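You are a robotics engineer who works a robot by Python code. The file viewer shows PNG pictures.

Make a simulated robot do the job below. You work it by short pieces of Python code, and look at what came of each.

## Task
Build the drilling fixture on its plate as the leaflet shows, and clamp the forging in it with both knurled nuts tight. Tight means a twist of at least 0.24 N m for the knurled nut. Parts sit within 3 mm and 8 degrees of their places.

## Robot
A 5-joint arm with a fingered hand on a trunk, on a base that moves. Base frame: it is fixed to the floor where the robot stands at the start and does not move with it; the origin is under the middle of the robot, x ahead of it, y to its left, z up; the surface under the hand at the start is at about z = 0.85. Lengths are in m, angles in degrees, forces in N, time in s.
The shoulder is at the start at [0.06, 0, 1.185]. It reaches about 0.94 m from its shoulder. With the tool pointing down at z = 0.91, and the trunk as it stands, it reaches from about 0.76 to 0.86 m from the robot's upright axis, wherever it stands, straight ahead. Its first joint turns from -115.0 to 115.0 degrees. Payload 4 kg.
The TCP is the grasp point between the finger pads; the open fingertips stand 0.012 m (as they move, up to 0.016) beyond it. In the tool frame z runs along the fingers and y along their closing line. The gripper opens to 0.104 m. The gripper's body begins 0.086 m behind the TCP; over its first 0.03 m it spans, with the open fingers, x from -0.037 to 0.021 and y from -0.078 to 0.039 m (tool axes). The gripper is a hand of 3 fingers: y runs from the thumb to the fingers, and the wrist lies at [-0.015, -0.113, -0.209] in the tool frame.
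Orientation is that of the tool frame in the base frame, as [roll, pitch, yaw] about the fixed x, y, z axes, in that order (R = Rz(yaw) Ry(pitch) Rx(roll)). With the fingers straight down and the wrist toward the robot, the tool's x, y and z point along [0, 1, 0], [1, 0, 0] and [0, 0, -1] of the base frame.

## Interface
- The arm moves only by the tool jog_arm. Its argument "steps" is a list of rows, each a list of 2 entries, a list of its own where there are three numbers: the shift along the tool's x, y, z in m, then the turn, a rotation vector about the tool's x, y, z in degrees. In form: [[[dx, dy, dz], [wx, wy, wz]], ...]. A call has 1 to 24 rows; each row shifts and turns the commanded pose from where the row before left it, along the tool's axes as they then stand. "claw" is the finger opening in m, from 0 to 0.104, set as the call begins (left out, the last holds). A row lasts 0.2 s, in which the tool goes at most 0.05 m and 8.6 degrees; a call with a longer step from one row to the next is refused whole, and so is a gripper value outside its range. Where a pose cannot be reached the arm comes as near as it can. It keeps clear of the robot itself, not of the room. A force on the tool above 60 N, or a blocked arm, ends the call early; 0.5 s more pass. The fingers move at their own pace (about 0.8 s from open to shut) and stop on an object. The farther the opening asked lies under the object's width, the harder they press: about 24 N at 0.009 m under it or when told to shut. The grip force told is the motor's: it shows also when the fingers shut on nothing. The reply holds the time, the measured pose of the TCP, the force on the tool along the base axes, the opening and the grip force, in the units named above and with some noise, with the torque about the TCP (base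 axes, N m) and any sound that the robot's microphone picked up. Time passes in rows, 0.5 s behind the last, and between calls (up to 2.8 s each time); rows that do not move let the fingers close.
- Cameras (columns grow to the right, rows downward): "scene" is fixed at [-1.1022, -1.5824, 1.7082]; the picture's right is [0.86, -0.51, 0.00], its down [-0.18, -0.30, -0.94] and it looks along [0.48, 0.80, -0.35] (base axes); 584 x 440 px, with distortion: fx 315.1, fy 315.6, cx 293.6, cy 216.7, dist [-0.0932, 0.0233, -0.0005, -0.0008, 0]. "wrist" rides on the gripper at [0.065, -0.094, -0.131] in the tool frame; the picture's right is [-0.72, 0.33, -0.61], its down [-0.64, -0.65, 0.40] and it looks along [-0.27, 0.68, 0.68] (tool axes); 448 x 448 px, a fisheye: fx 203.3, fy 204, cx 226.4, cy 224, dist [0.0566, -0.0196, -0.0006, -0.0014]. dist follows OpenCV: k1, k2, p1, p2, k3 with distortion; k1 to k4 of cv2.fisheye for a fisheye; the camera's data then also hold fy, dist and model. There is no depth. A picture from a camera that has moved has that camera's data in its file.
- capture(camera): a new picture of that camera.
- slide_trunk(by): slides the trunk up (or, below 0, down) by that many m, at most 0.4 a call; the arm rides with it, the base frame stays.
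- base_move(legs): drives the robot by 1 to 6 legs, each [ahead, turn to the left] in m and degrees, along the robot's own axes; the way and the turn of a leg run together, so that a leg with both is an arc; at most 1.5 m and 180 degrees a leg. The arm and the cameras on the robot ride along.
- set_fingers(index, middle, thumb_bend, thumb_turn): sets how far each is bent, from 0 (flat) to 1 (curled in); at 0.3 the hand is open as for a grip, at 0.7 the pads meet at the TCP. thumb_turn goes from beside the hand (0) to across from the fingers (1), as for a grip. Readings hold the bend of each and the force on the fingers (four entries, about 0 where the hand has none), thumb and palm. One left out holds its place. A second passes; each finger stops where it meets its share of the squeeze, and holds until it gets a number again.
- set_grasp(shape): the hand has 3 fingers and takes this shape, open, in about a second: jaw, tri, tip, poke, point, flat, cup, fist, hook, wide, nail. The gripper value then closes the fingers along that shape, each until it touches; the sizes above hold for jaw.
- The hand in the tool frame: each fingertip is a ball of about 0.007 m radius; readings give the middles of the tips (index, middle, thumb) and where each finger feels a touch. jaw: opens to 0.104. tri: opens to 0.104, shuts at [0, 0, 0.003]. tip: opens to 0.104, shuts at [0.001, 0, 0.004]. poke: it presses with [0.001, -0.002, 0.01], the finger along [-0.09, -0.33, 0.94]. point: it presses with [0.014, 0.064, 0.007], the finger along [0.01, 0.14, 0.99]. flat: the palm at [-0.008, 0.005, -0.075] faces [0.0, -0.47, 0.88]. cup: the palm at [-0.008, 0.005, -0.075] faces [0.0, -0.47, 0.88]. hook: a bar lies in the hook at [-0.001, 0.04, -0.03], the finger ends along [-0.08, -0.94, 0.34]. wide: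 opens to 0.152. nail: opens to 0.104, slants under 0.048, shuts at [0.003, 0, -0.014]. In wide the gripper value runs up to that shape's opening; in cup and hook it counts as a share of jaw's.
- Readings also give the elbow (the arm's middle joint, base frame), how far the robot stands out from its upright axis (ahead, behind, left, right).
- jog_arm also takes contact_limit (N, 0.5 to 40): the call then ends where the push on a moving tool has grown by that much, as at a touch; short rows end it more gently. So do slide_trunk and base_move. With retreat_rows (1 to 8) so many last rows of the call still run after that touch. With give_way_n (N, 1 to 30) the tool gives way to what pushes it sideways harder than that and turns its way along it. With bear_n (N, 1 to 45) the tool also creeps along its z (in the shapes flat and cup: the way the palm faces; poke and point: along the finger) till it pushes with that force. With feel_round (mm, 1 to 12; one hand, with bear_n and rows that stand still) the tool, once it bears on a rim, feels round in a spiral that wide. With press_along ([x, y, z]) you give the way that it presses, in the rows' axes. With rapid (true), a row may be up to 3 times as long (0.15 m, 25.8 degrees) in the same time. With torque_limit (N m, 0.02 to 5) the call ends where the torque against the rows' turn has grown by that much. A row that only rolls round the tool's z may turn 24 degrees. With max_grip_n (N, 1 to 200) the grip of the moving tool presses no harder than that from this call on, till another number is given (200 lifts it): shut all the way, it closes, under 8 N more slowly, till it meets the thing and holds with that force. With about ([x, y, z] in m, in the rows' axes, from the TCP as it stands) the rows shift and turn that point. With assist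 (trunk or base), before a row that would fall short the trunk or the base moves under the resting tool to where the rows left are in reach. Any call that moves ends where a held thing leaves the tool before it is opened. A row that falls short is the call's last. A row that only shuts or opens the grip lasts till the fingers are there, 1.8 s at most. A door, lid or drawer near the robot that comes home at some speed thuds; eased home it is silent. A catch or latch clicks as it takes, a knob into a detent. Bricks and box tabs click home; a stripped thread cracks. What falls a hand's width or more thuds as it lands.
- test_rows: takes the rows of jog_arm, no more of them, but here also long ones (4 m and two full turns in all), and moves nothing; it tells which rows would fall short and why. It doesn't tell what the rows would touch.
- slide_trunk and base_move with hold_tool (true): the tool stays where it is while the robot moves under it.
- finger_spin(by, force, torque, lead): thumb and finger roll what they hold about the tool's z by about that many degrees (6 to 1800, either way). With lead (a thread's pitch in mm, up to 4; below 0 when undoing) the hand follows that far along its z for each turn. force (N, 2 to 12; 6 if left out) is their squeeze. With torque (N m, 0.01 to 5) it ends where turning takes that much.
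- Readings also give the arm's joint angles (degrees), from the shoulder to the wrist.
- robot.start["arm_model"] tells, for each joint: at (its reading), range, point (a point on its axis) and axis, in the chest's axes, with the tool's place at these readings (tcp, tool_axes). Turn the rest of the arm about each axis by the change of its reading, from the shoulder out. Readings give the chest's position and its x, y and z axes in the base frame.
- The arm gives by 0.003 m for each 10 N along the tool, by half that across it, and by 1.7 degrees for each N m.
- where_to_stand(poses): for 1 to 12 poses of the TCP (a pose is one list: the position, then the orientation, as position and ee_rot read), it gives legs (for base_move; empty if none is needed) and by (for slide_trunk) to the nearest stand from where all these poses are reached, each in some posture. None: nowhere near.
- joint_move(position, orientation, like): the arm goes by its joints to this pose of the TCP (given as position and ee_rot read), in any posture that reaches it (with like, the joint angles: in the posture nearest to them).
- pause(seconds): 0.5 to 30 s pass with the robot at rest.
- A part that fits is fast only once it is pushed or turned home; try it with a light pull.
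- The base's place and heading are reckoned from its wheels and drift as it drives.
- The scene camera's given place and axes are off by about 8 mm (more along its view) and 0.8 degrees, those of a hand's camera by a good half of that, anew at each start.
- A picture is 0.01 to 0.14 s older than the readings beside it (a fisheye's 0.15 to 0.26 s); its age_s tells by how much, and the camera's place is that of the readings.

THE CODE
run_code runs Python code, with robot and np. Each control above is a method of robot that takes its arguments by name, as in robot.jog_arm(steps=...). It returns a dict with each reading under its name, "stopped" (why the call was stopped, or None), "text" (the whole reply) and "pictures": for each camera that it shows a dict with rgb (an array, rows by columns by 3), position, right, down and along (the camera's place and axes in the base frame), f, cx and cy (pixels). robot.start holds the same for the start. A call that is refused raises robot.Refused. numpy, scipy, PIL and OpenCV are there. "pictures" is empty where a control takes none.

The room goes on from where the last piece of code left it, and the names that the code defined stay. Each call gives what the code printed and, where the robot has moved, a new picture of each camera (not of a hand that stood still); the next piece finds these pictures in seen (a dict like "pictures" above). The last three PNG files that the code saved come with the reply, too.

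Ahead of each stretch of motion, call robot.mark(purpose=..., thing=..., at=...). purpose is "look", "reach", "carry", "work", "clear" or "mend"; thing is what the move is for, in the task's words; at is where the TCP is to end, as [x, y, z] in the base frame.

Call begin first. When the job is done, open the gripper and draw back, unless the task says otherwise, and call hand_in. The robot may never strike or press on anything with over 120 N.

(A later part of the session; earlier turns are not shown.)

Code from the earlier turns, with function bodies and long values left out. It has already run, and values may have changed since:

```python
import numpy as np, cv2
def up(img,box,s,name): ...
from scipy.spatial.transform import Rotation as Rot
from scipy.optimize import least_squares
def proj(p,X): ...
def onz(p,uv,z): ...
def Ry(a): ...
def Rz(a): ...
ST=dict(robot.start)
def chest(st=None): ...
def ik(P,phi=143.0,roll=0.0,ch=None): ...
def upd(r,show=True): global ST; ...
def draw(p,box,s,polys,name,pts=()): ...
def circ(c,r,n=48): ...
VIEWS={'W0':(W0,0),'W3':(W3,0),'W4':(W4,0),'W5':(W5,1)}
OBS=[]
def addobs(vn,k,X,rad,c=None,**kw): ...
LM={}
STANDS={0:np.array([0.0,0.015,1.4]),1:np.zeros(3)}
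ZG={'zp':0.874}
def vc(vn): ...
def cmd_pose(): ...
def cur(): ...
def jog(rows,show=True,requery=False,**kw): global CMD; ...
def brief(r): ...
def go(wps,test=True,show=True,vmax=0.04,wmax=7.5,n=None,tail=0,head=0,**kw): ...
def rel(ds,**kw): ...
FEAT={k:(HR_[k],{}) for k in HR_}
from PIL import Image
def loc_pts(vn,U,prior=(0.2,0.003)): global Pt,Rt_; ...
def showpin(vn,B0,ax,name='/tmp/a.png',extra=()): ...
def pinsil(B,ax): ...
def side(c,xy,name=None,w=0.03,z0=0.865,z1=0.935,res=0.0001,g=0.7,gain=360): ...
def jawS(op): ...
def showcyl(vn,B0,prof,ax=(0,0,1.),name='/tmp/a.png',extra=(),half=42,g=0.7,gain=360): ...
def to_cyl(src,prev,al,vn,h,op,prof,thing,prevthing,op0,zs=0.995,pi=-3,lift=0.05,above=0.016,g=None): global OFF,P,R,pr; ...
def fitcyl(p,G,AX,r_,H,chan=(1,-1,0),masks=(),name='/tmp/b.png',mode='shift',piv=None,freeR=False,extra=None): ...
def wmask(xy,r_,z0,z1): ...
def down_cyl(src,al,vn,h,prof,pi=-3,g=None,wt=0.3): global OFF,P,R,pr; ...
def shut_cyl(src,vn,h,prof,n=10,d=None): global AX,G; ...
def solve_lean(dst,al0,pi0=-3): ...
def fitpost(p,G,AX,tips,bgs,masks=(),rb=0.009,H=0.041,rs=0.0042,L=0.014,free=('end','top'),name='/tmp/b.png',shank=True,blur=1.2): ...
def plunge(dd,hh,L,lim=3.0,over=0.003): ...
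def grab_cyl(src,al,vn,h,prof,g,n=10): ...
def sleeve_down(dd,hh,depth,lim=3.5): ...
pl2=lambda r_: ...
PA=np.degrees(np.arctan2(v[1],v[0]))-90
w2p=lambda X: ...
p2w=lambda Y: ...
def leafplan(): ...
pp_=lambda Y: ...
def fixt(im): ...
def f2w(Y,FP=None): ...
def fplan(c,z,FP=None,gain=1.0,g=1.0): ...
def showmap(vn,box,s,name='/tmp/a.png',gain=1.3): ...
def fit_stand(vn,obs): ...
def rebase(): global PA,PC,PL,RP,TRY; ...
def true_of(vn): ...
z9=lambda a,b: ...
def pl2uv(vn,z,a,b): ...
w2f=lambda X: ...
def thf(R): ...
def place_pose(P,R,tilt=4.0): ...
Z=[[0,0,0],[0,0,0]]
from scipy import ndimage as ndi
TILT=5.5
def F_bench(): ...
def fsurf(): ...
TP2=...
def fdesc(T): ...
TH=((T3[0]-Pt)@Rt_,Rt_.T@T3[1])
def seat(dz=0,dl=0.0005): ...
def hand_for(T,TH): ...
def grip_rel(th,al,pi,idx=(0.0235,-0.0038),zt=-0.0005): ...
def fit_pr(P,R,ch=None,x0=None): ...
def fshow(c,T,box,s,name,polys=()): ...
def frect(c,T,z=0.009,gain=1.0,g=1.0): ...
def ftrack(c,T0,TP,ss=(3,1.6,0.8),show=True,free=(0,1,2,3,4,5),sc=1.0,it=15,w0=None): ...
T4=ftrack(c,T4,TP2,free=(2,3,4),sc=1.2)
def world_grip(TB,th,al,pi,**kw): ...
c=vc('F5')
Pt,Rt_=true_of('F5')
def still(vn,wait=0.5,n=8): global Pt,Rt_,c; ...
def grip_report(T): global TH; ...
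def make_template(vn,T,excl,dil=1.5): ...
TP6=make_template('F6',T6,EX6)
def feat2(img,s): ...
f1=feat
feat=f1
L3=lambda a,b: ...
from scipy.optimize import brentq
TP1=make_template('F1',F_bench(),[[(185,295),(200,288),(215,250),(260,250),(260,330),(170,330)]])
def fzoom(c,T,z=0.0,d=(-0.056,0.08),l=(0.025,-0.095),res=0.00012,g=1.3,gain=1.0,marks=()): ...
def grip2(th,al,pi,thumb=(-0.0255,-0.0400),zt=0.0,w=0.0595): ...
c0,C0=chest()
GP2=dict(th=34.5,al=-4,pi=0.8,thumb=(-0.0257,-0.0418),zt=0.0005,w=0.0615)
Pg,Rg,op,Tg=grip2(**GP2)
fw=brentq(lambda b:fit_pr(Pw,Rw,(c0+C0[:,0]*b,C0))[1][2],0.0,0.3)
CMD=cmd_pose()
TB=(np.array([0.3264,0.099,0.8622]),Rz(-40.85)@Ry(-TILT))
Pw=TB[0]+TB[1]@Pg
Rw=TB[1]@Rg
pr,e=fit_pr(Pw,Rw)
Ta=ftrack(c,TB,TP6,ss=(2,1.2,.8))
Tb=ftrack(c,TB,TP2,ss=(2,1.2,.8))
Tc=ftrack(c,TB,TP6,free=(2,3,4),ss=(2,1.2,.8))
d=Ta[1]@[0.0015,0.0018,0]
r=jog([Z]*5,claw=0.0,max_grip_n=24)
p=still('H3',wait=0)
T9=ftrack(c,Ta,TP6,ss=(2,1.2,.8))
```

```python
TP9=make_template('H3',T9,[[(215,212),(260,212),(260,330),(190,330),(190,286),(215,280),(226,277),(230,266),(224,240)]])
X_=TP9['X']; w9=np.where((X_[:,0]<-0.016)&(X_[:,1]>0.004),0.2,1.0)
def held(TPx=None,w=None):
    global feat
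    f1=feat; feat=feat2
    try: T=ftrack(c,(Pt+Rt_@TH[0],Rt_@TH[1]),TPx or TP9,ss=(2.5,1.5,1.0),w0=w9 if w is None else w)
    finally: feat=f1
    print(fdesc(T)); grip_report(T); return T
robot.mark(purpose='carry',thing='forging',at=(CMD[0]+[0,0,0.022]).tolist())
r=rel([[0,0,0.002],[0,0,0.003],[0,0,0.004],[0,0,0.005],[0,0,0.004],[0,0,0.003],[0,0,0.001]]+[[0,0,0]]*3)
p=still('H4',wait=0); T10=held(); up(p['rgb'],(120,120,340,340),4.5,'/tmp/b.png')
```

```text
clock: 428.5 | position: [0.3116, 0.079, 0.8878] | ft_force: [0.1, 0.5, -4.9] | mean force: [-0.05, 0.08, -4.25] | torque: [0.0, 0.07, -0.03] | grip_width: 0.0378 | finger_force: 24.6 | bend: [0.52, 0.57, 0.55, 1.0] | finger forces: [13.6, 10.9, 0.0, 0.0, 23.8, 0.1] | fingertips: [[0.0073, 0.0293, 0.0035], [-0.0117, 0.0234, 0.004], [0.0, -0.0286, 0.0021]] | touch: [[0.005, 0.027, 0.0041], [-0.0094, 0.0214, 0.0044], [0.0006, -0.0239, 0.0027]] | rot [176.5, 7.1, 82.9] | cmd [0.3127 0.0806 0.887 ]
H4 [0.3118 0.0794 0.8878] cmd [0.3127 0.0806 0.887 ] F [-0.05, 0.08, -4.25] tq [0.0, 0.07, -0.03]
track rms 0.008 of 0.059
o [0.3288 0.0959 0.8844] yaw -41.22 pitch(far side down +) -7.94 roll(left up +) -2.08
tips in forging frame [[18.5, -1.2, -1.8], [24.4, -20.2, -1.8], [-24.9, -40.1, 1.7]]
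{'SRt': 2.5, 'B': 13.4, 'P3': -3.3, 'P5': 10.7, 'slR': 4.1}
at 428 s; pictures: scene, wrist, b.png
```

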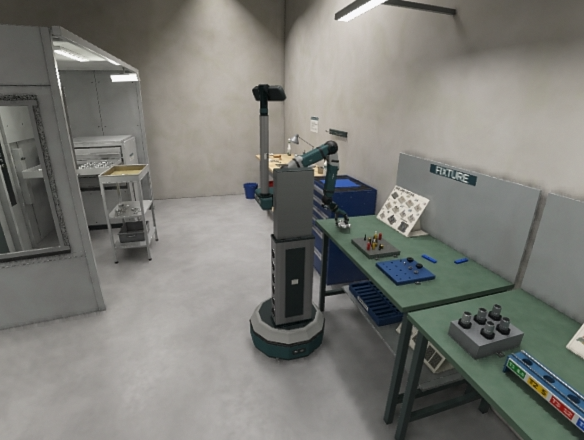

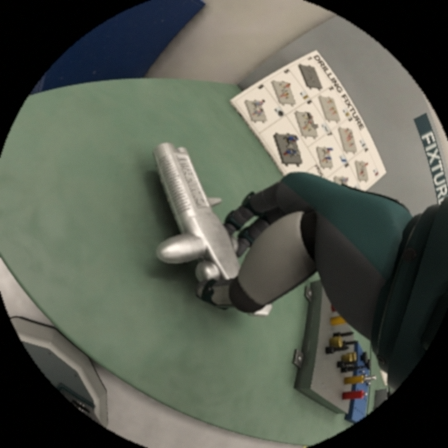

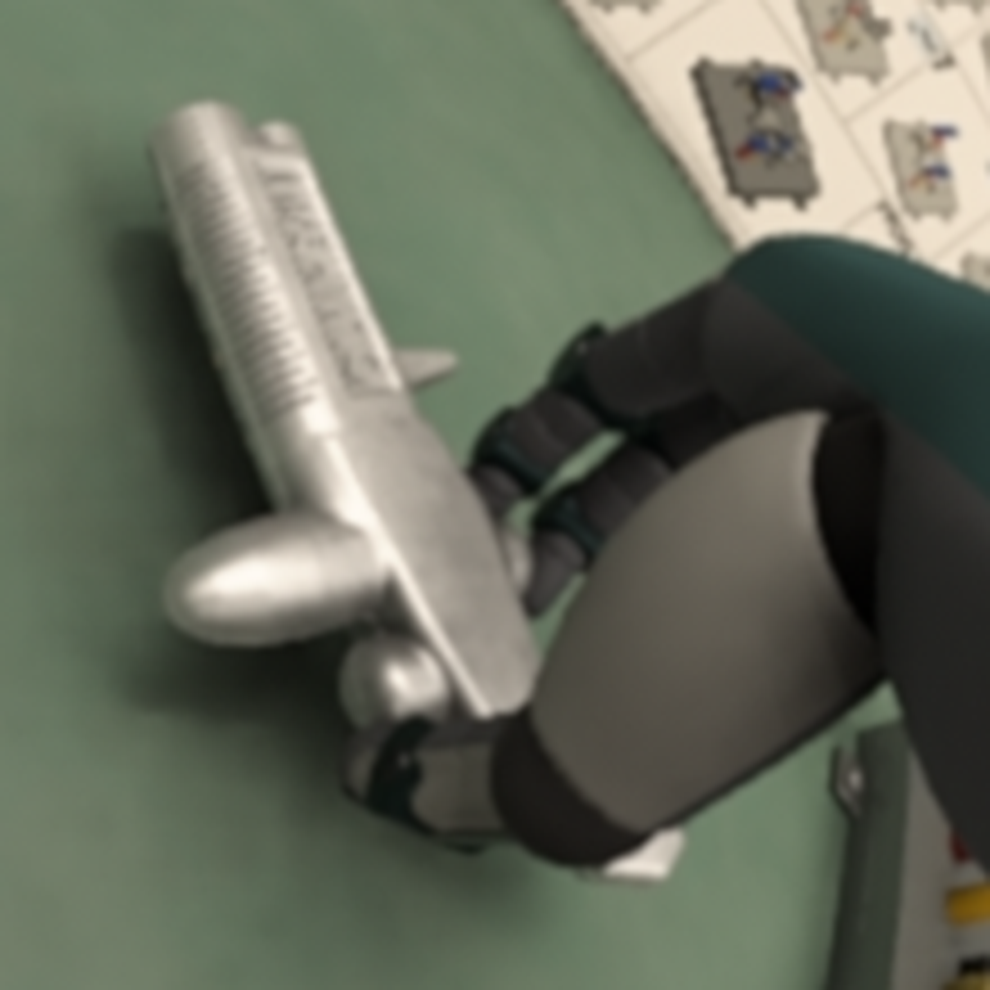

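```python
c0_=vc('H0'); E=onz(c0_,[[60,163],[110,137],[160,129],[240,119]],0.85); print(w2p(E).round(3), w2p(T10[0]))
Pp,Rp=hand_for(seat(),TH); print(Pp,Rot.from_matrix(Rp).as_euler('xyz',degrees=True)); c0,C0=chest()
back=brentq(lambda b:fit_pr(Pp,Rp,(c0-C0[:,0]*b,C0))[1][2],0.4,0.9); ch=(c0-C0[:,0]*back,C0); pr,e=fit_pr(Pp,Rp,ch); print(back,pr,w2p(ch[0]),np.linalg.norm(w2p(ch[0])-[-0.155,-0.614]),ik(Pp,*pr,ch=ch)[0])
print(w2p(Pp+C0[:,0]*back), w2p(CMD[0]), cur()[2:])
```

```text
[[-0.081  0.589]
 [ 0.01   0.607]
 [ 0.111  0.6  ]
 [ 0.41   0.598]] [-0.0662  0.3767]
[ 0.294  -0.3078  0.9095] [-178.0274    0.8769  110.5591]
0.7088633439409644 [144.9431  -1.546 ] [-0.4699 -0.4108] 0.3747594662540261 [ 58.6844  56.7219   0.     102.0707   0.     -13.8495  -1.546 ]
[-0.0274  0.6851] [-0.0781  0.3579] (np.float64(138.70878393793205), np.float64(-10.80778122478546))
at 428 s; pictures: none, as the robot has not moved
```

```python
hov=Pp+[0.0,0,0.068]; robot.mark(purpose='carry',thing='forging',at=hov.tolist())
tg=np.r_[p2w([-0.045,0.445]),0.910]
r=go([np.r_[tg,pr]],vmax=0.017,tail=2)
p=still('H5',wait=0); T11=held(); up(p['rgb'],(120,120,340,340),4.5,'/tmp/b.png')
```

```text
clock: 431.6 | position: [0.3668, 0.1559, 0.9114] | ft_force: [0.2, -0.2, -4.1] | mean force: [-0.05, -0.08, -4.24] | torque: [0.0, 0.07, -0.01] | grip_width: 0.0378 | finger_force: 24.2 | bend: [0.52, 0.57, 0.55, 1.0] | finger forces: [16.1, 13.9, 0.1, 0.0, 25.3, 0.1] | fingertips: [[0.0073, 0.0301, 0.0034], [-0.0117, 0.0234, 0.004], [0.0, -0.0286, 0.0021]] | touch: [[0.0041, 0.0279, 0.0044], [-0.0094, 0.022, 0.0036], [0.0002, -0.0241, 0.003]] | rot [-178.0, 0.9, 86.3] | cmd [0.3663 0.1567 0.91  ]
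H5 [0.3665 0.1556 0.9125] cmd [0.3663 0.1567 0.91  ] F [-0.05, -0.08, -4.24] tq [0.0, 0.07, -0.01]
track rms 0.018 of 0.059
o [0.3812 0.1741 0.9108] yaw -39.41 pitch(far side down +) -0.91 roll(left up +) -1.56
tips in forging frame [[20.4, -0.2, -3.2], [26.1, -19.5, -3.8], [-22.8, -40.5, -0.1]]
{'SRt': 3.2, 'B': 14.2, 'P3': -2.3, 'P5': 11.5, 'slR': 4.7}
at 432 s; pictures: scene, wrist, b.png
```

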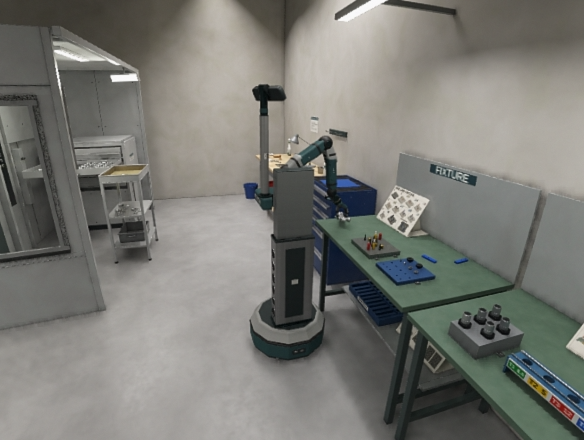

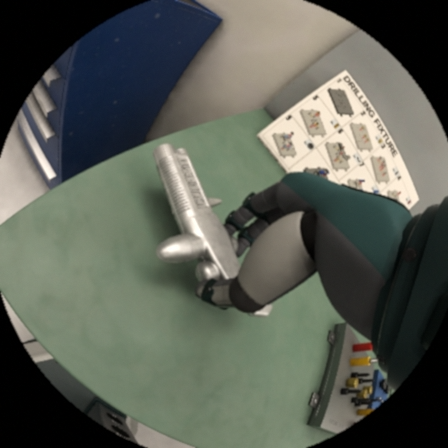

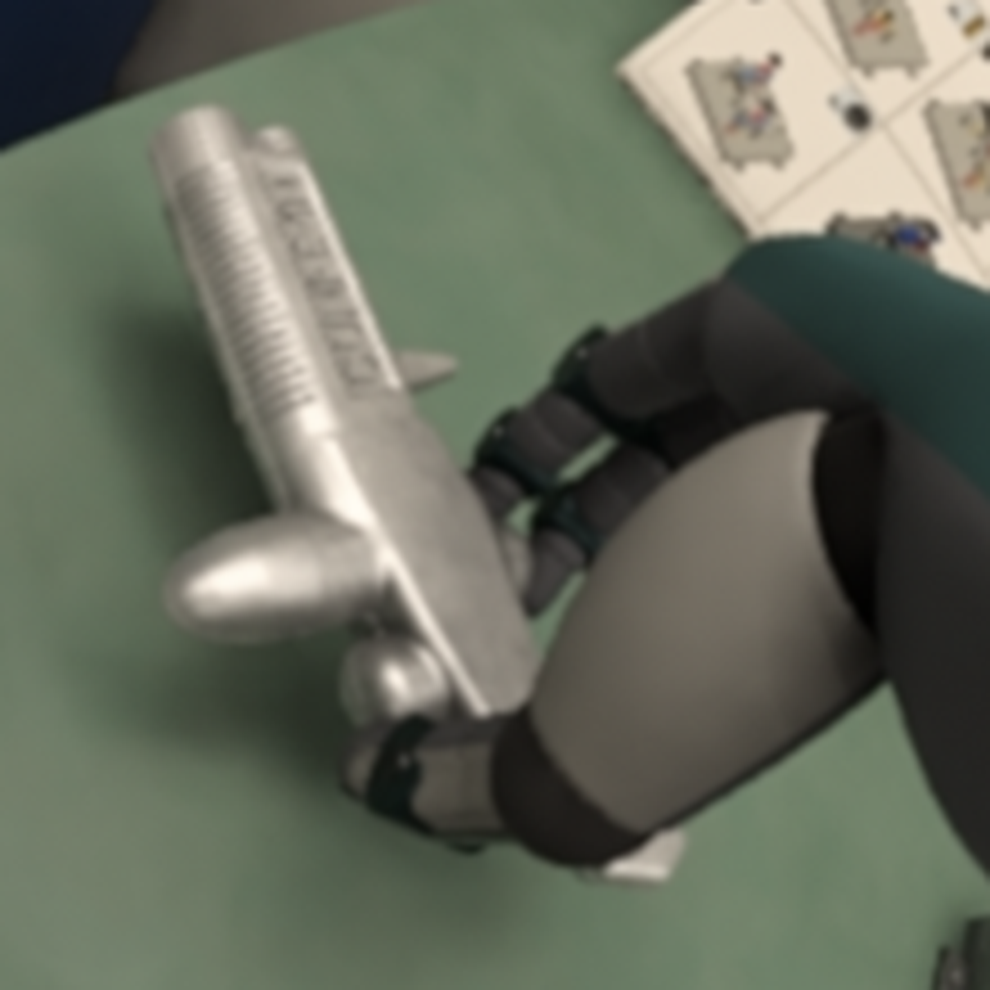

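```python
EX9=[[(215,212),(260,212),(260,330),(190,330),(190,286),(215,280),(226,277),(230,266),(224,240)]]
TP10=make_template('H4',T10,EX9); X_=TP10['X']; w10=np.where((X_[:,0]<-0.016)&(X_[:,2]<0.005),0.1,1.0)
P4_,R4_=true_of('H4'); TH10=((T10[0]-P4_)@R4_,R4_.T@T10[1]); TH=TH10
T11=ftrack(c,(Pt+Rt_@TH[0],Rt_@TH[1]),TP10,ss=(1.5,1.0),w0=w10); print(fdesc(T11)); grip_report(T11); print((TH[0]-TH10[0])*1e3,np.degrees(Rot.from_matrix(TH10[1].T@TH[1]).as_rotvec()))
g=lambda vn:VIEWS[vn][0]['rgb'][...,0]
up(np.dstack([g('H4'),g('H5'),g('H5')]),(130,130,290,330),5.5,'/tmp/a.png')
```

```text
track rms 0.039 of 0.089
o [0.3825 0.1732 0.9095] yaw -38.92 pitch(far side down +) -2.04 roll(left up +) -1.10
tips in forging frame [[18.9, -0.5, -2.2], [24.4, -19.9, -2.8], [-24.6, -40.4, 2.0]]
{'SRt': 2.8, 'B': 13.4, 'P3': -3.1, 'P5': 11.1, 'slR': 4.3}
[-0.1344  0.2032  0.1494] [-0.9374 -1.9564 -0.6827]
at 432 s; pictures: a.png
```

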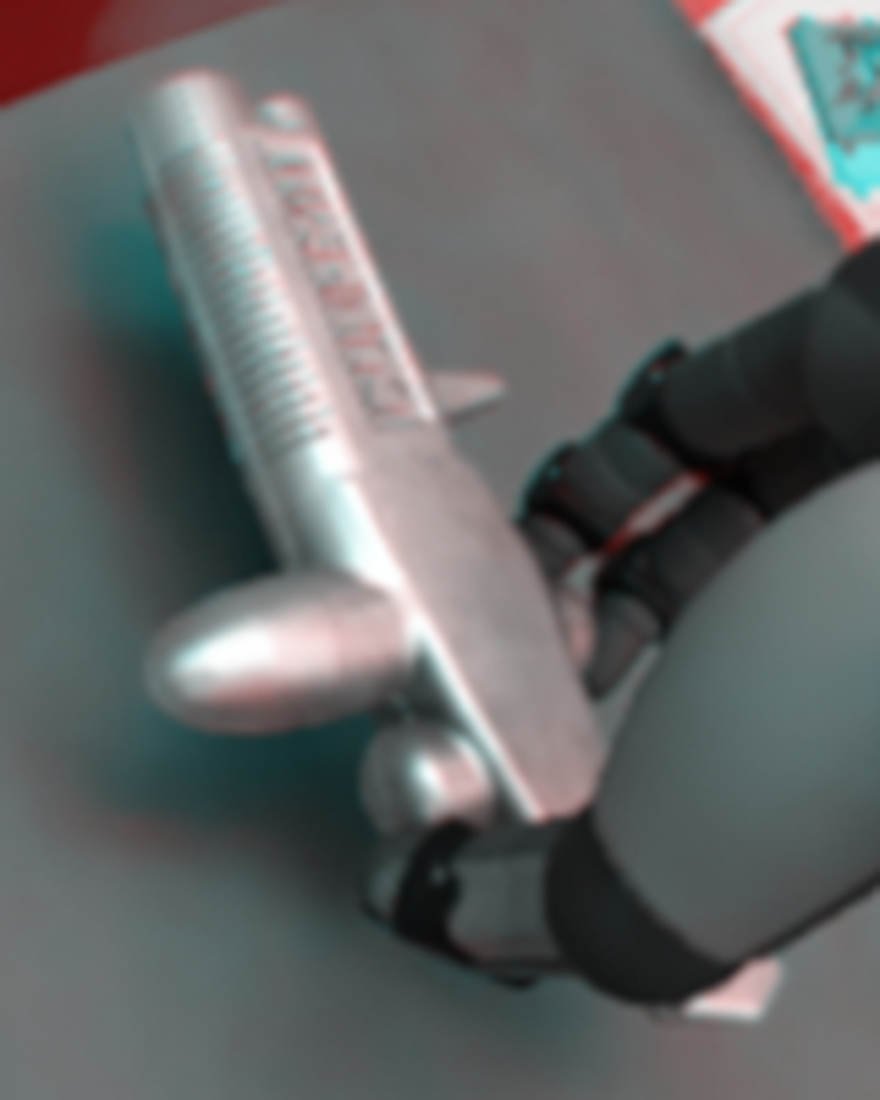

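```python
TH=((TH10[0]+TH[0])/2,(Rot.from_matrix(TH10[1])*Rot.from_rotvec(Rot.from_matrix(TH10[1].T@TH[1]).as_rotvec()*0.3)).as_matrix())
Pp,Rp=hand_for(seat(),TH); c0,C0=chest()
back=brentq(lambda b:fit_pr(Pp,Rp,(c0-C0[:,0]*b,C0))[1][2],0.4,0.9); ch=(c0-C0[:,0]*back,C0); pr,e=fit_pr(Pp,Rp,ch); print(back,pr)
r=go([np.r_[p2w([-0.03,0.475]),0.979,pr]],vmax=0.017)
if not r['stopped'] and ST['finger_force']>18:
    r=upd(robot.base_move(legs=[[-back,0]]),False); CMD=cmd_pose(); brief(r); STAND=5; STANDS[5]=np.zeros(3)
    p=still('G0'); showmap('G0',(60,30,360,400),3.2); print(ST['robot x, y, heading'])
```

```text
0.7216937387350537 [145.2655  -0.561 ]
clock: 434.0 | position: [0.3879, 0.1816, 0.9778] | ft_force: [0.0, -0.4, -4.0] | torque: [-0.02, 0.06, 0.02] | grip_width: 0.0375 | finger_force: 24.3 | bend: [0.52, 0.57, 0.55, 1.0] | finger forces: [16.0, 14.0, 0.1, 0.1, 26.0, 0.1] | fingertips: [[0.0073, 0.0301, 0.0034], [-0.0117, 0.0234, 0.004], [0.0, -0.0286, 0.0021]] | touch: [[0.0041, 0.0271, 0.0046], [-0.0095, 0.0215, 0.0038], [0.0002, -0.0241, 0.003]] | rot [-177.8, 0.2, 88.4] | cmd [0.3881 0.1821 0.979 ]
clock: 438.1 | position: [0.2356, -0.5374, 0.9782] | ft_force: [-0.6, -0.7, -3.4] | torque: [-0.03, 0.09, 0.03] | grip_width: 0.0372 | finger_force: 24.6 | bend: [0.52, 0.57, 0.55, 1.0] | finger forces: [18.2, 16.4, 0.0, 0.1, 26.8, 0.0] | fingertips: [[0.0062, 0.0304, 0.0039], [-0.0117, 0.0234, 0.004], [0.0, -0.0286, 0.0021]] | touch: [[0.0042, 0.0269, 0.0046], [-0.0091, 0.0208, 0.0036], [-0.001, -0.0258, 0.003]] | rot [-177.9, 0.2, 87.7] | cmd [ 0.2354 -0.5373  0.9781]
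G0 [ 0.2355 -0.5362  0.9786] cmd [ 0.2354 -0.5373  0.9781] F [-0.02, 0.14, -4.04] tq [-0.02, 0.07, 0.02]
[-0.2657, -0.5857, 77.5]
at 439 s; pictures: scene, wrist, a.png
```

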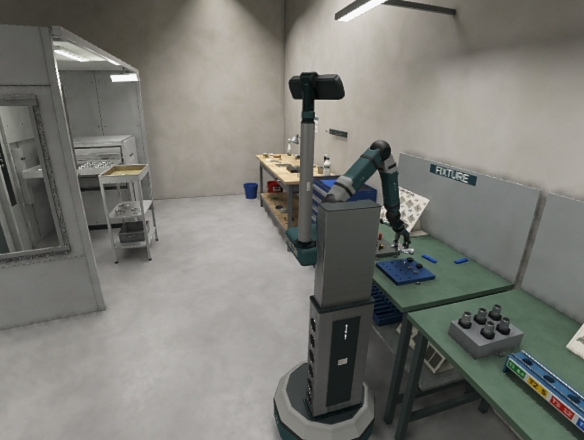

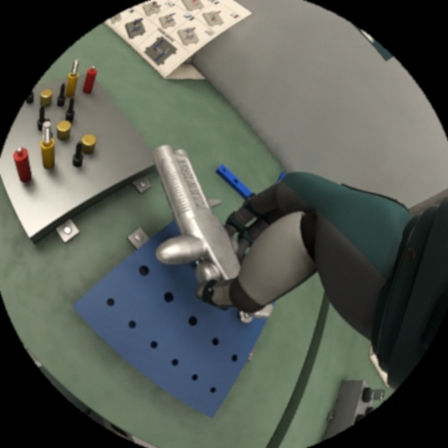

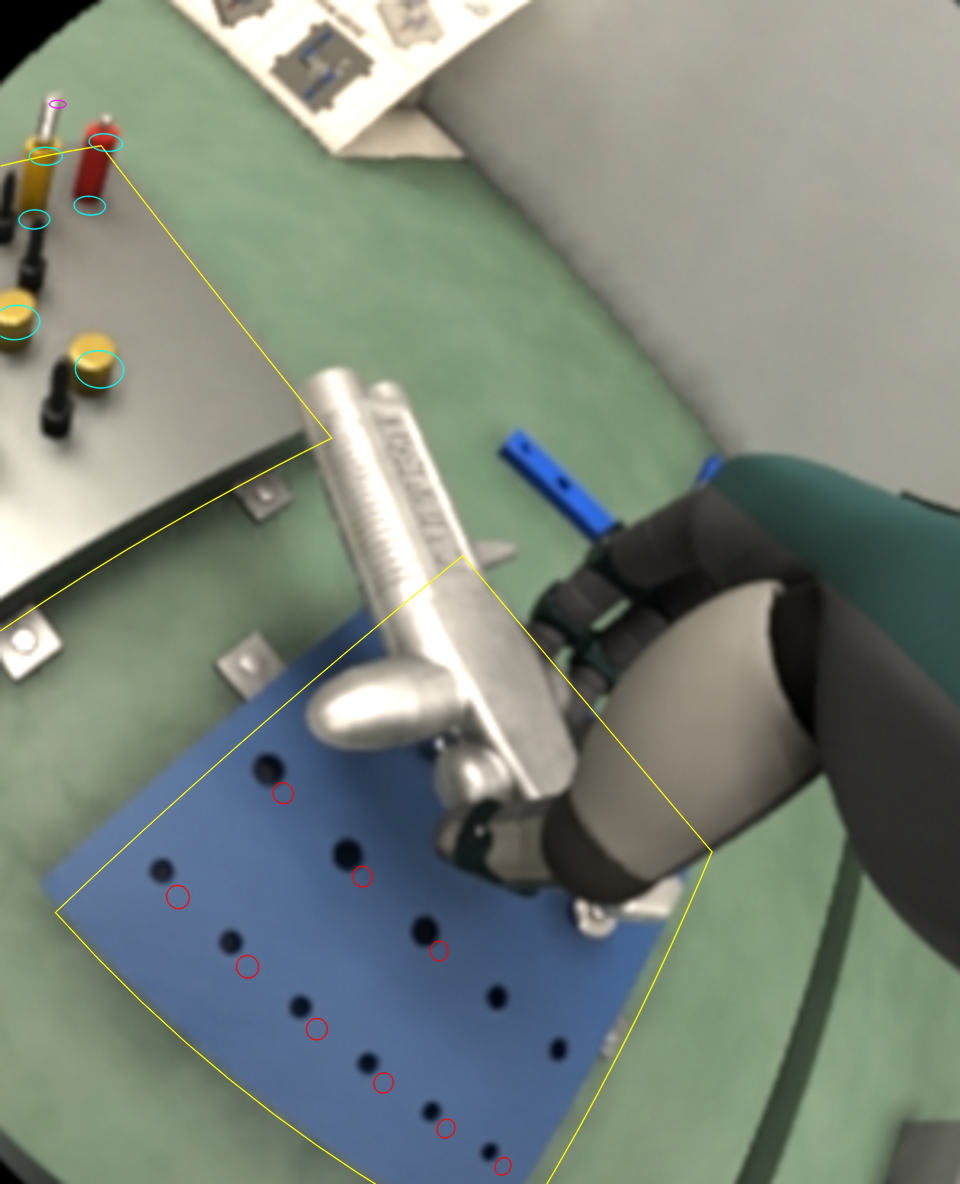

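```python
U=lambda x,y:np.array([(x+.5)/3.2+59.5,(y+.5)/3.2+29.5])
obs=[(LM[k],U(*v)) for k,v in dict(tr0=(268,769),tr1=(347,855),tr2=(425,931),tq0=(161,870),tq1=(231,942),tq2=(300,1006),tq3=(368,1062),tq4=(431,1111),tq5=(489,1151),RC=(92,350),RB=(13,305)).items()]
fit_stand('G0',obs); print(FEAT)
c=vc('G0'); OBS[:]=[o for o in OBS if o[0]!='G0']
for k in('tr0','tr1','tr2','tq0','tq1','tq2','tq3','tq4','tq5','RA','RB','RC'): addobs('G0',k,LM[k],FEAT[k][0],c=c,search=0.002,**FEAT[k][1])
o=[a for a in OBS if a[0]=='G0']; print([a[1] for a in o]); fit_stand('G0',[(LM[a[1]],a[2]) for a in o])
showmap('G0',(0,50,170,250),5.5)
c=vc('G0'); Pt,Rt_=true_of('G0'); T12=ftrack(c,(Pt+Rt_@TH[0],Rt_@TH[1]),TP10,ss=(1.5,1.0),w0=w10); 
up(np.dstack([g('H5'),g('G0'),g('G0')]),(130,130,290,330),5.5,'/tmp/b.png'); print(fdesc(T12),fdesc((Pt+Rt_@TH[0],Rt_@TH[1])))
```

```text
stand [-0.0047 -0.0093  0.0102 -0.0001 -0.0001 -0.    ] res [0.22 0.45 0.24 0.24 0.14 0.15 0.38 0.07 0.04 0.22 0.36]
{'w0': (0.0115, {'sign': -1, 'ch': (1, 0.5, 0)}), 'w1': (0.0115, {'sign': -1, 'ch': (1, 0.5, 0)}), 'tr1': (0.0056, {'sign': 1, 'ch': (0.3, 0.5, 1)}), 'tr2': (0.0056, {'sign': 1, 'ch': (0.3, 0.5, 1)}), 'RA': (0.0102, {'sign': -1, 'ch': (1, 1, -2)}), 'RB': (0.0102, {'sign': -1, 'ch': (1, 1, -2)}), 'RC': (0.0102, {'sign': -1, 'ch': (1, 1, -2)}), 'tq0': (0.0036, {'sign': 1, 'ch': (0.3, 0.5, 1)}), 'tq1': (0.0036, {'sign': 1, 'ch': (0.3, 0.5, 1)}), 'tq2': (0.0036, {'sign': 1, 'ch': (0.3, 0.5, 1)}), 'tq3': (0.0036, {'sign': 1, 'ch': (0.3, 0.5, 1)}), 'tr0': (0.0056, {'sign': 1, 'ch': (0.3, 0.5, 1)}), 'tq4': (0.0036, {'sign': 1, 'ch': (0.3, 0.5, 1)}), 'tq5': (0.0036, {'sign': 1, 'ch': (0.3, 0.5, 1)})}
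['tr0', 'tr1', 'tr2', 'tq0', 'tq1', 'tq2', 'tq3', 'tq4', 'tq5', 'RA', 'RB', 'RC']
stand [-0.0048 -0.0093  0.0292  0.0005 -0.0003  0.0001] res [0.15 0.25 0.16 0.14 0.09 0.13 0.12 0.05 0.06 0.12 0.23 0.29]
track rms 0.056 of 0.089
o [ 0.2449 -0.5275  0.9766] yaw -37.55 pitch(far side down +) -2.28 roll(left up +) -1.36 o [ 0.2464 -0.5272  0.976 ] yaw -36.95 pitch(far side down +) -0.13 roll(left up +) 0.12
at 439 s; pictures: a.png, b.png
```

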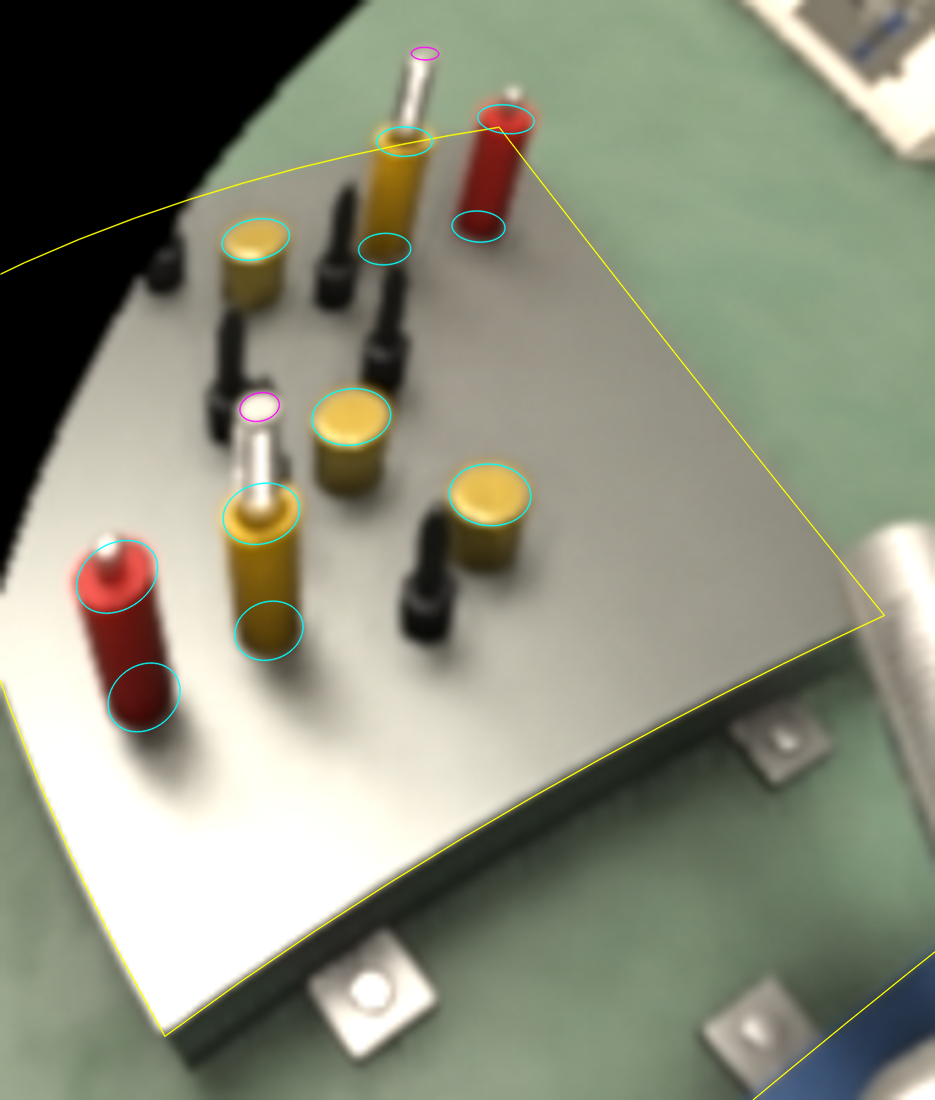

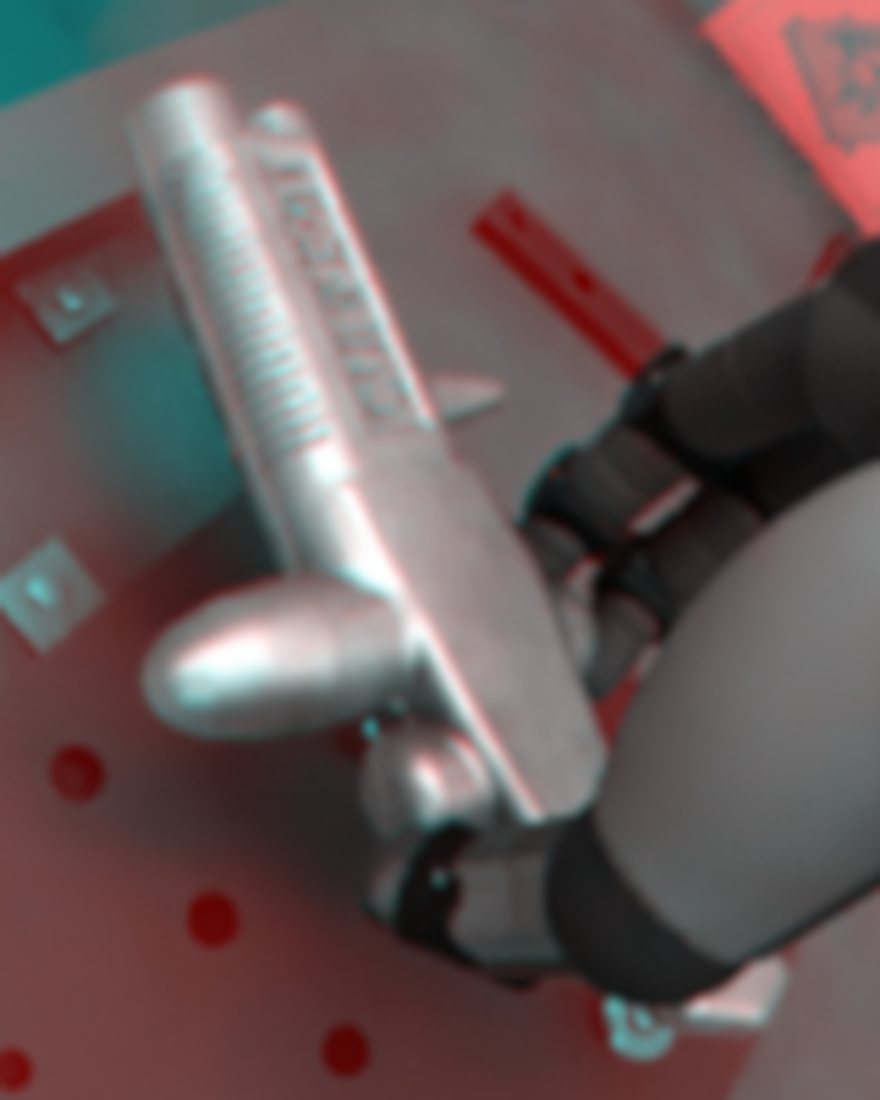

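```python
rebase(); c=vc('G0'); Pt,Rt_=true_of('G0')
def chroma(img,s):
    a=ndi.gaussian_filter(img,(0.6,0.6,0)); return ndi.gaussian_filter(np.clip((a[...,1]-a[...,0])/(a[...,1]+a[...,0]+20),-0.025,0.06),s)
ANC=np.array([[19.0,-1.3,-2.5],[-25.0,-40.4,1.8]])*1e-3; ANT=np.array([[0.0072,0.030,0.0037],[0,-0.0286,0.0021]])
def inhand(c,P,R,TPs,T0,sig=0.0006,ss=(1.5,1.0),ki=1.0,kc=1.0):
    o,Rf=T0; h=np.array([.002]*3+[.0001]*3)
    for s in ss:
        ch_=[]
        for TP,w,fn,k in [(TP,w,fn,k) for TP,w in TPs for fn,k in((f1,ki),(chroma,kc)) if k>0]:
            a=fn(TP['img'],s)[TP['U'][:,1].astype(int),TP['U'][:,0].astype(int)]; ch_.append((TP['X'],(a-a.mean())/a.std(),fn(c['rgbf'],s),w*k))
        def f(x):
            o2=o+x[3:]; R2=Rot.from_rotvec(x[:3]).as_matrix()@Rf; e=[]
            for X,a,B,w in ch_:
                b=ndi.map_coordinates(B,proj(c,o2+X@R2.T).T[::-1],order=1,mode='nearest'); e.append((b-b.mean())/b.std()-a)
            return np.concatenate(e),(((P+ANT@R.T-o2)@R2-ANC)/sig).ravel()
        W=np.concatenate([w for *_,w in ch_])
        for i in range(12):
            e,q=f(np.zeros(6)); D=[(f(np.eye(6)[k]*h),f(-np.eye(6)[k]*h)) for k in range(6)]; J=np.stack([(a[0]-b[0])/2 for a,b in D],1); K=np.stack([(a[1]-b[1])/2 for a,b in D],1)
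            w=W/(1+(e/0.4)**2)/0.3**2/60
            x=-np.linalg.solve(J.T@(J*w[:,None])+K.T@K,J.T@(w*e)+K.T@q)*h; o=o+x[3:]; Rf=Rot.from_rotvec(x[:3]).as_matrix()@Rf
    return o,Rf
def dH(vn,T):
    P,R=true_of(vn); H=((T[0]-P)@R,R.T@T[1]); return H,'shift %s turn %s'%(((H[0]-TH10[0])@TH10[1]*1e3).round(1),np.degrees(Rot.from_matrix(TH10[1].T@H[1]).as_rotvec()).round(1))
for vn in('H4','H5','G0'):
    P,R=true_of(vn); T0=(P+R@TH[0],R@TH[1])
    for nm,TPs,ki,kc in(('9c',[(TP9,w9)],0,1),('10c',[(TP10,w10)],0,1),('10i',[(TP10,w10)],1,0),('10b',[(TP10,w10)],1,1)):
        print(vn,nm,dH(vn,inhand(vc(vn),P,R,TPs,T0,ki=ki,kc=kc))[1])
```

```text
H4 9c shift [0.1 0.1 0.1] turn [-0.1 -0.5  0. ]
H4 10c shift [0.1 0.1 0. ] turn [-0.1 -0.4 -0.1]
H4 10i shift [0.1 0.  0. ] turn [-0.  -0.3 -0. ]
H4 10b shift [0. 0. 0.] turn [-0.  -0.2 -0. ]
H5 9c shift [-0.1  0.5 -0.1] turn [-0.9 -1.6 -0.3]
H5 10c shift [-0.   0.1 -0.2] turn [-0.7 -1.5 -0.2]
H5 10i shift [ 0.3  0.1 -0.2] turn [-0.9 -1.8 -0.6]
H5 10b shift [ 0.1  0.1 -0.2] turn [-0.8 -1.4 -0.4]
G0 9c shift [-0.2  0.1 -0.4] turn [-1.6 -2.9 -0.1]
G0 10c shift [-0.1 -0.1 -0.5] turn [-1.7 -2.8 -0.2]
G0 10i shift [ 0.  -0.4 -0.5] turn [-1.4 -2.7 -0.5]
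G0 10b shift [-0.1 -0.5 -0.5] turn [-1.4 -2.4 -0.3]
at 439 s; pictures: none, as the robot has not moved
```

```python
T12=inhand(c,Pt,Rt_,[(TP9,w9),(TP10,w10)],(Pt+Rt_@TH[0],Rt_@TH[1])); TH,s_=dH('G0',T12); print(s_)
def seat_pose(dz=0.0,dd=0.0,dl=0.0005,wz=5.0):
    To=np.r_[p2w([dd,dl]),ZG['zp']+0.0194+0.0105+dz]; Rs=Rz(PA); Pp,Rp=hand_for((To,Rs),TH); P=Pp.copy()
    for i in range(3):
        f=lambda v:(Rs.T@Rot.from_matrix(ik(P,*v)[1]@Rp.T).as_rotvec())*[1,0.5,wz]
        v=least_squares(f,[145.,0.]).x; R=ik(P,*v)[1]; P=To-R@TH[0]
    return P,v,np.degrees(Rs.T@Rot.from_matrix(R@Rp.T).as_rotvec())
for wz in(0.05,1,5): print(seat_pose(wz=wz))
grip_report(T12)
```

```text
shift [-0.2 -0.4 -0.5] turn [-1.4 -2.2 -0.4]
(array([ 0.2985, -0.2982,  0.9094]), array([145.8643,   2.6834]), array([-0.0058, -0.0172, -1.8356]))
(array([ 0.299 , -0.2984,  0.9096]), array([145.1906,   0.927 ]), array([-0.4042, -1.1498, -0.3172]))
(array([ 0.2991, -0.2984,  0.9096]), array([145.0591,   0.5767]), array([-0.4868, -1.3746, -0.0153]))
tips in forging frame [[20.1, -0.9, -2.5], [24.7, -19.6, -2.8], [-24.3, -39.9, 2.1]]
{'SRt': 3.2, 'B': 13.7, 'P3': -1.9, 'P5': 10.6, 'slR': 4.8}
at 439 s; pictures: none, as the robot has not moved
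```

```python
Ps,prs,e=seat_pose(wz=3); OFF=np.array([-0.0003,0.0003,0.0])
robot.mark(purpose='carry',thing='forging',at=Ps.tolist())
P0=CMD[0]
r=go([np.r_[P0[:2]+(Ps-P0)[:2]*0.8,0.975,prs],np.r_[Ps+[0,0,0.052],prs]],vmax=0.02,tail=2)
p=still('G1',wait=0)
def fixlines():
    pl=[]
    for k in('HL','HR'): pl+=[(circ(LM[k]+[0,0,z],0.009),(0,255,255)) for z in(0,0.041)]
    for k in('RA','RB','RC'): pl.append((circ(LM[k],0.0102),(0,255,255)))
    for k in('slL','slR'): pl+=[(circ(LM[k]+[0,0,z],0.0085),(0,255,255)) for z in(0,0.0393)]
    for k in('SLt','SRt'): pl.append((circ(LM[k],0.004),(255,0,255)))
    for i in range(1,7): X=LM['P%d'%i]; pl+=[(circ(X,0.006),(255,255,0)),(np.array([X,X+[0,0,0.041]]),(255,255,0))]
    for ks in(('cBL','cBR','cTR','cTL','cBL'),): pl.append((np.concatenate([np.linspace(LM[a_],LM[b_],12) for a_,b_ in zip(ks,ks[1:])]),(255,255,0)))
    return pl
draw(c,(110,120,330,380),4.5,fixlines(),'/tmp/a.png'); up(p['rgb'],(110,120,330,380),4.5,'/tmp/b.png')
T13=inhand(c,Pt,Rt_,[(TP10,w10)],(Pt+Rt_@TH[0],Rt_@TH[1]),kc=0); print(dH('G1',T13)[1])
```

```text
clock: 442.6 | position: [0.3005, -0.2978, 0.9622] | ft_force: [-0.6, -0.5, -2.8] | mean force: [-0.11, -0.18, -3.93] | torque: [-0.08, 0.03, -0.03] | grip_width: 0.0372 | finger_force: 24.1 | bend: [0.52, 0.57, 0.55, 1.0] | finger forces: [18.2, 16.3, 0.0, 0.0, 28.2, 0.1] | fingertips: [[0.0062, 0.0304, 0.0039], [-0.0117, 0.0234, 0.004], [0.0, -0.0286, 0.0021]] | touch: [[0.0033, 0.0276, 0.004], [-0.0091, 0.0217, 0.0036], [-0.0013, -0.0251, 0.0025]] | rot [-177.9, -0.6, 110.7] | cmd [ 0.2994 -0.2987  0.9616]
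G1 [ 0.3008 -0.2973  0.9612] cmd [ 0.2994 -0.2987  0.9616] F [-0.11, -0.18, -3.93] tq [-0.08, 0.03, -0.03]
shift [ 0.2 -0.4 -0.8] turn [-2.4 -2.4 -0.2]
at 443 s; pictures: scene, wrist, a.png, b.png
```

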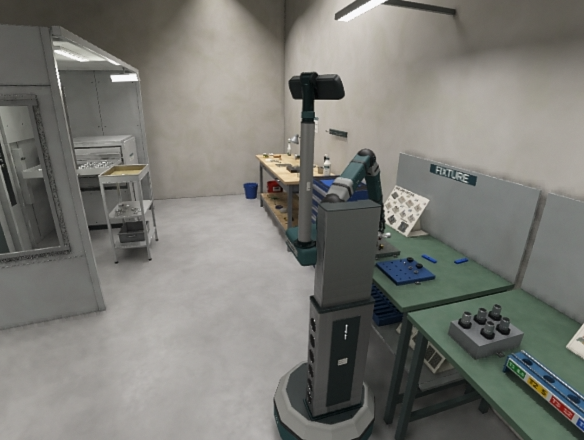

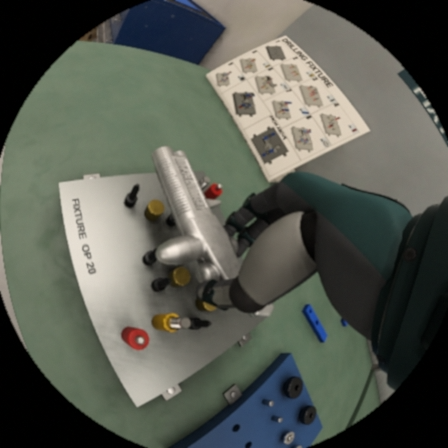

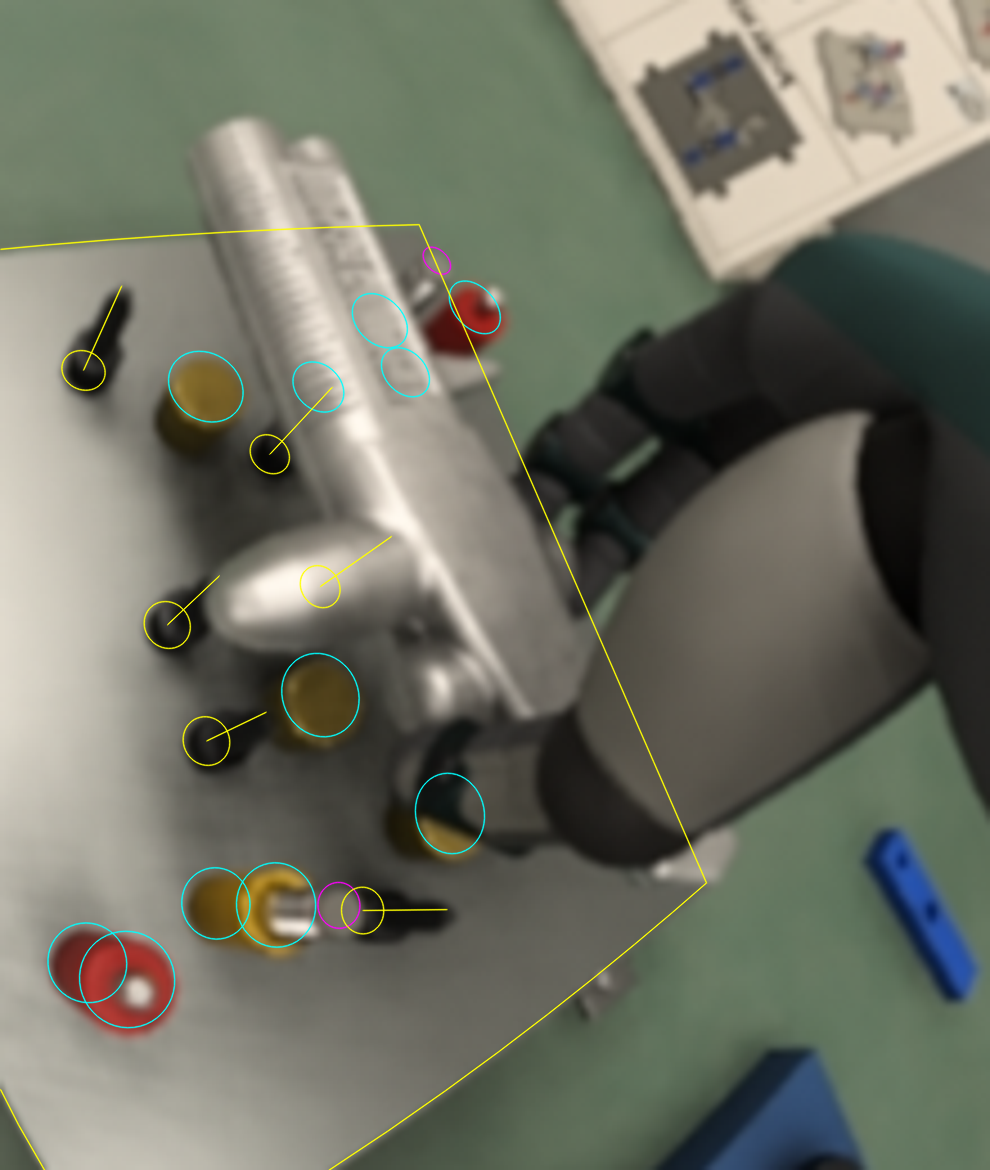

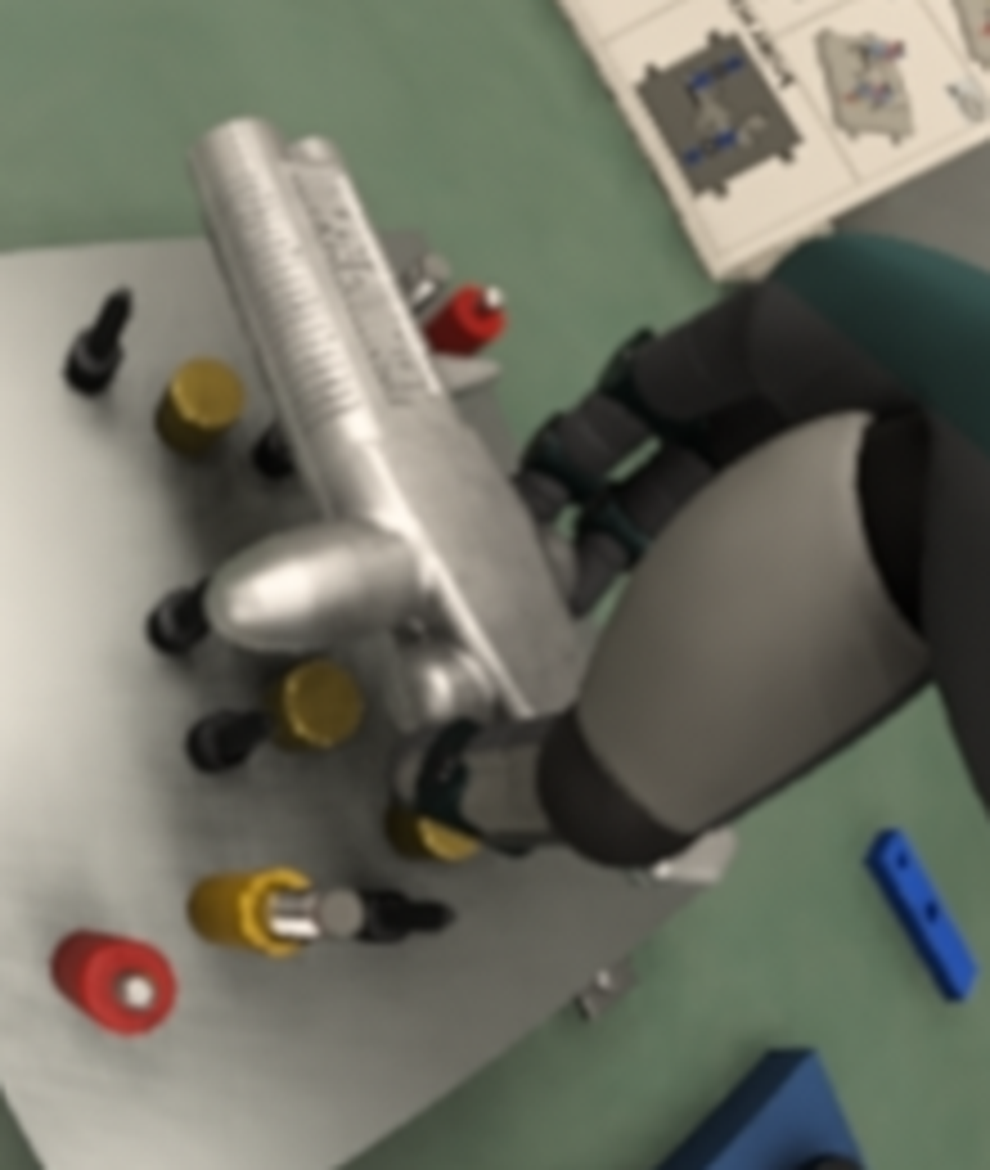

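```python
for k in('HL','HR'): LM[k+'t']=LM[k]+[0,0,0.041]; LM[k+'p']=LM[k]+[0,0,0.05]
def UU(box,s): return lambda x,y:np.array([(x+.5)/s+box[0]-.5,(y+.5)/s+box[1]-.5])
U=UU((110,120),4.5)
loc_pts('G1',dict(RA=U(207,392),RB=U(323,702),HRt=U(128,987),HRp=U(138,990),SRt=U(340,912),HLt=U(478,313),HLp=U(494,298),cBL=U(-224,280) if False else U(0,0)) if False else dict(RA=U(207,392),RB=U(323,702),HRt=U(128,987),HRp=U(138,990),SRt=U(340,912),HLt=U(478,313),HLp=U(494,298)))
c=vc('G1'); draw(c,(40,150,300,420),4.0,fixlines(),'/tmp/a.png')
T13=inhand(c,Pt,Rt_,[(TP10,w10)],(Pt+Rt_@TH[0],Rt_@TH[1]),kc=0); print(dH('G1',T13)[1])
def fplate(T):
    e=Rot.from_matrix(Rz(-PA)@T[1]).as_euler('ZYX',degrees=True); X=T[0]+np.array([[-0.0125,0.085,-0.0105],[-0.0125,0.012,-0.0105],[0.016,-0.057,-0.0105]])@T[1].T
    print('origin d,l',(w2p(T[0])*1e3).round(1),'above seat %.1f'%((T[0][2]-ZG['zp']-0.0299)*1e3),'yaw,pitch,roll',e.round(1),'| undersides over rests',((X[:,2]-ZG['zp']-0.0194)*1e3).round(1))
fplate(T13)
up(np.dstack([g('G0'),g('G1'),g('G1')]),(130,130,290,330),5.5,'/tmp/b.png')
```

```text
[0.19 0.27 0.21 0.33 0.21 0.24 0.17] [ 0.14 -0.05  0.28] [0.6 1.4 0.2] true [ 0.3014 -0.2959  0.9614] OFF [ 2.   2.8 -0.2]
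shift [ 0.2 -0.4 -0.8] turn [-2.4 -2.4 -0.2]
origin d,l [2.  3.5] above seat 51.5 yaw,pitch,roll [ 0.4 -1.5 -1.3] | undersides over rests [49.3 50.9 53.2]
at 443 s; pictures: a.png, b.png
```

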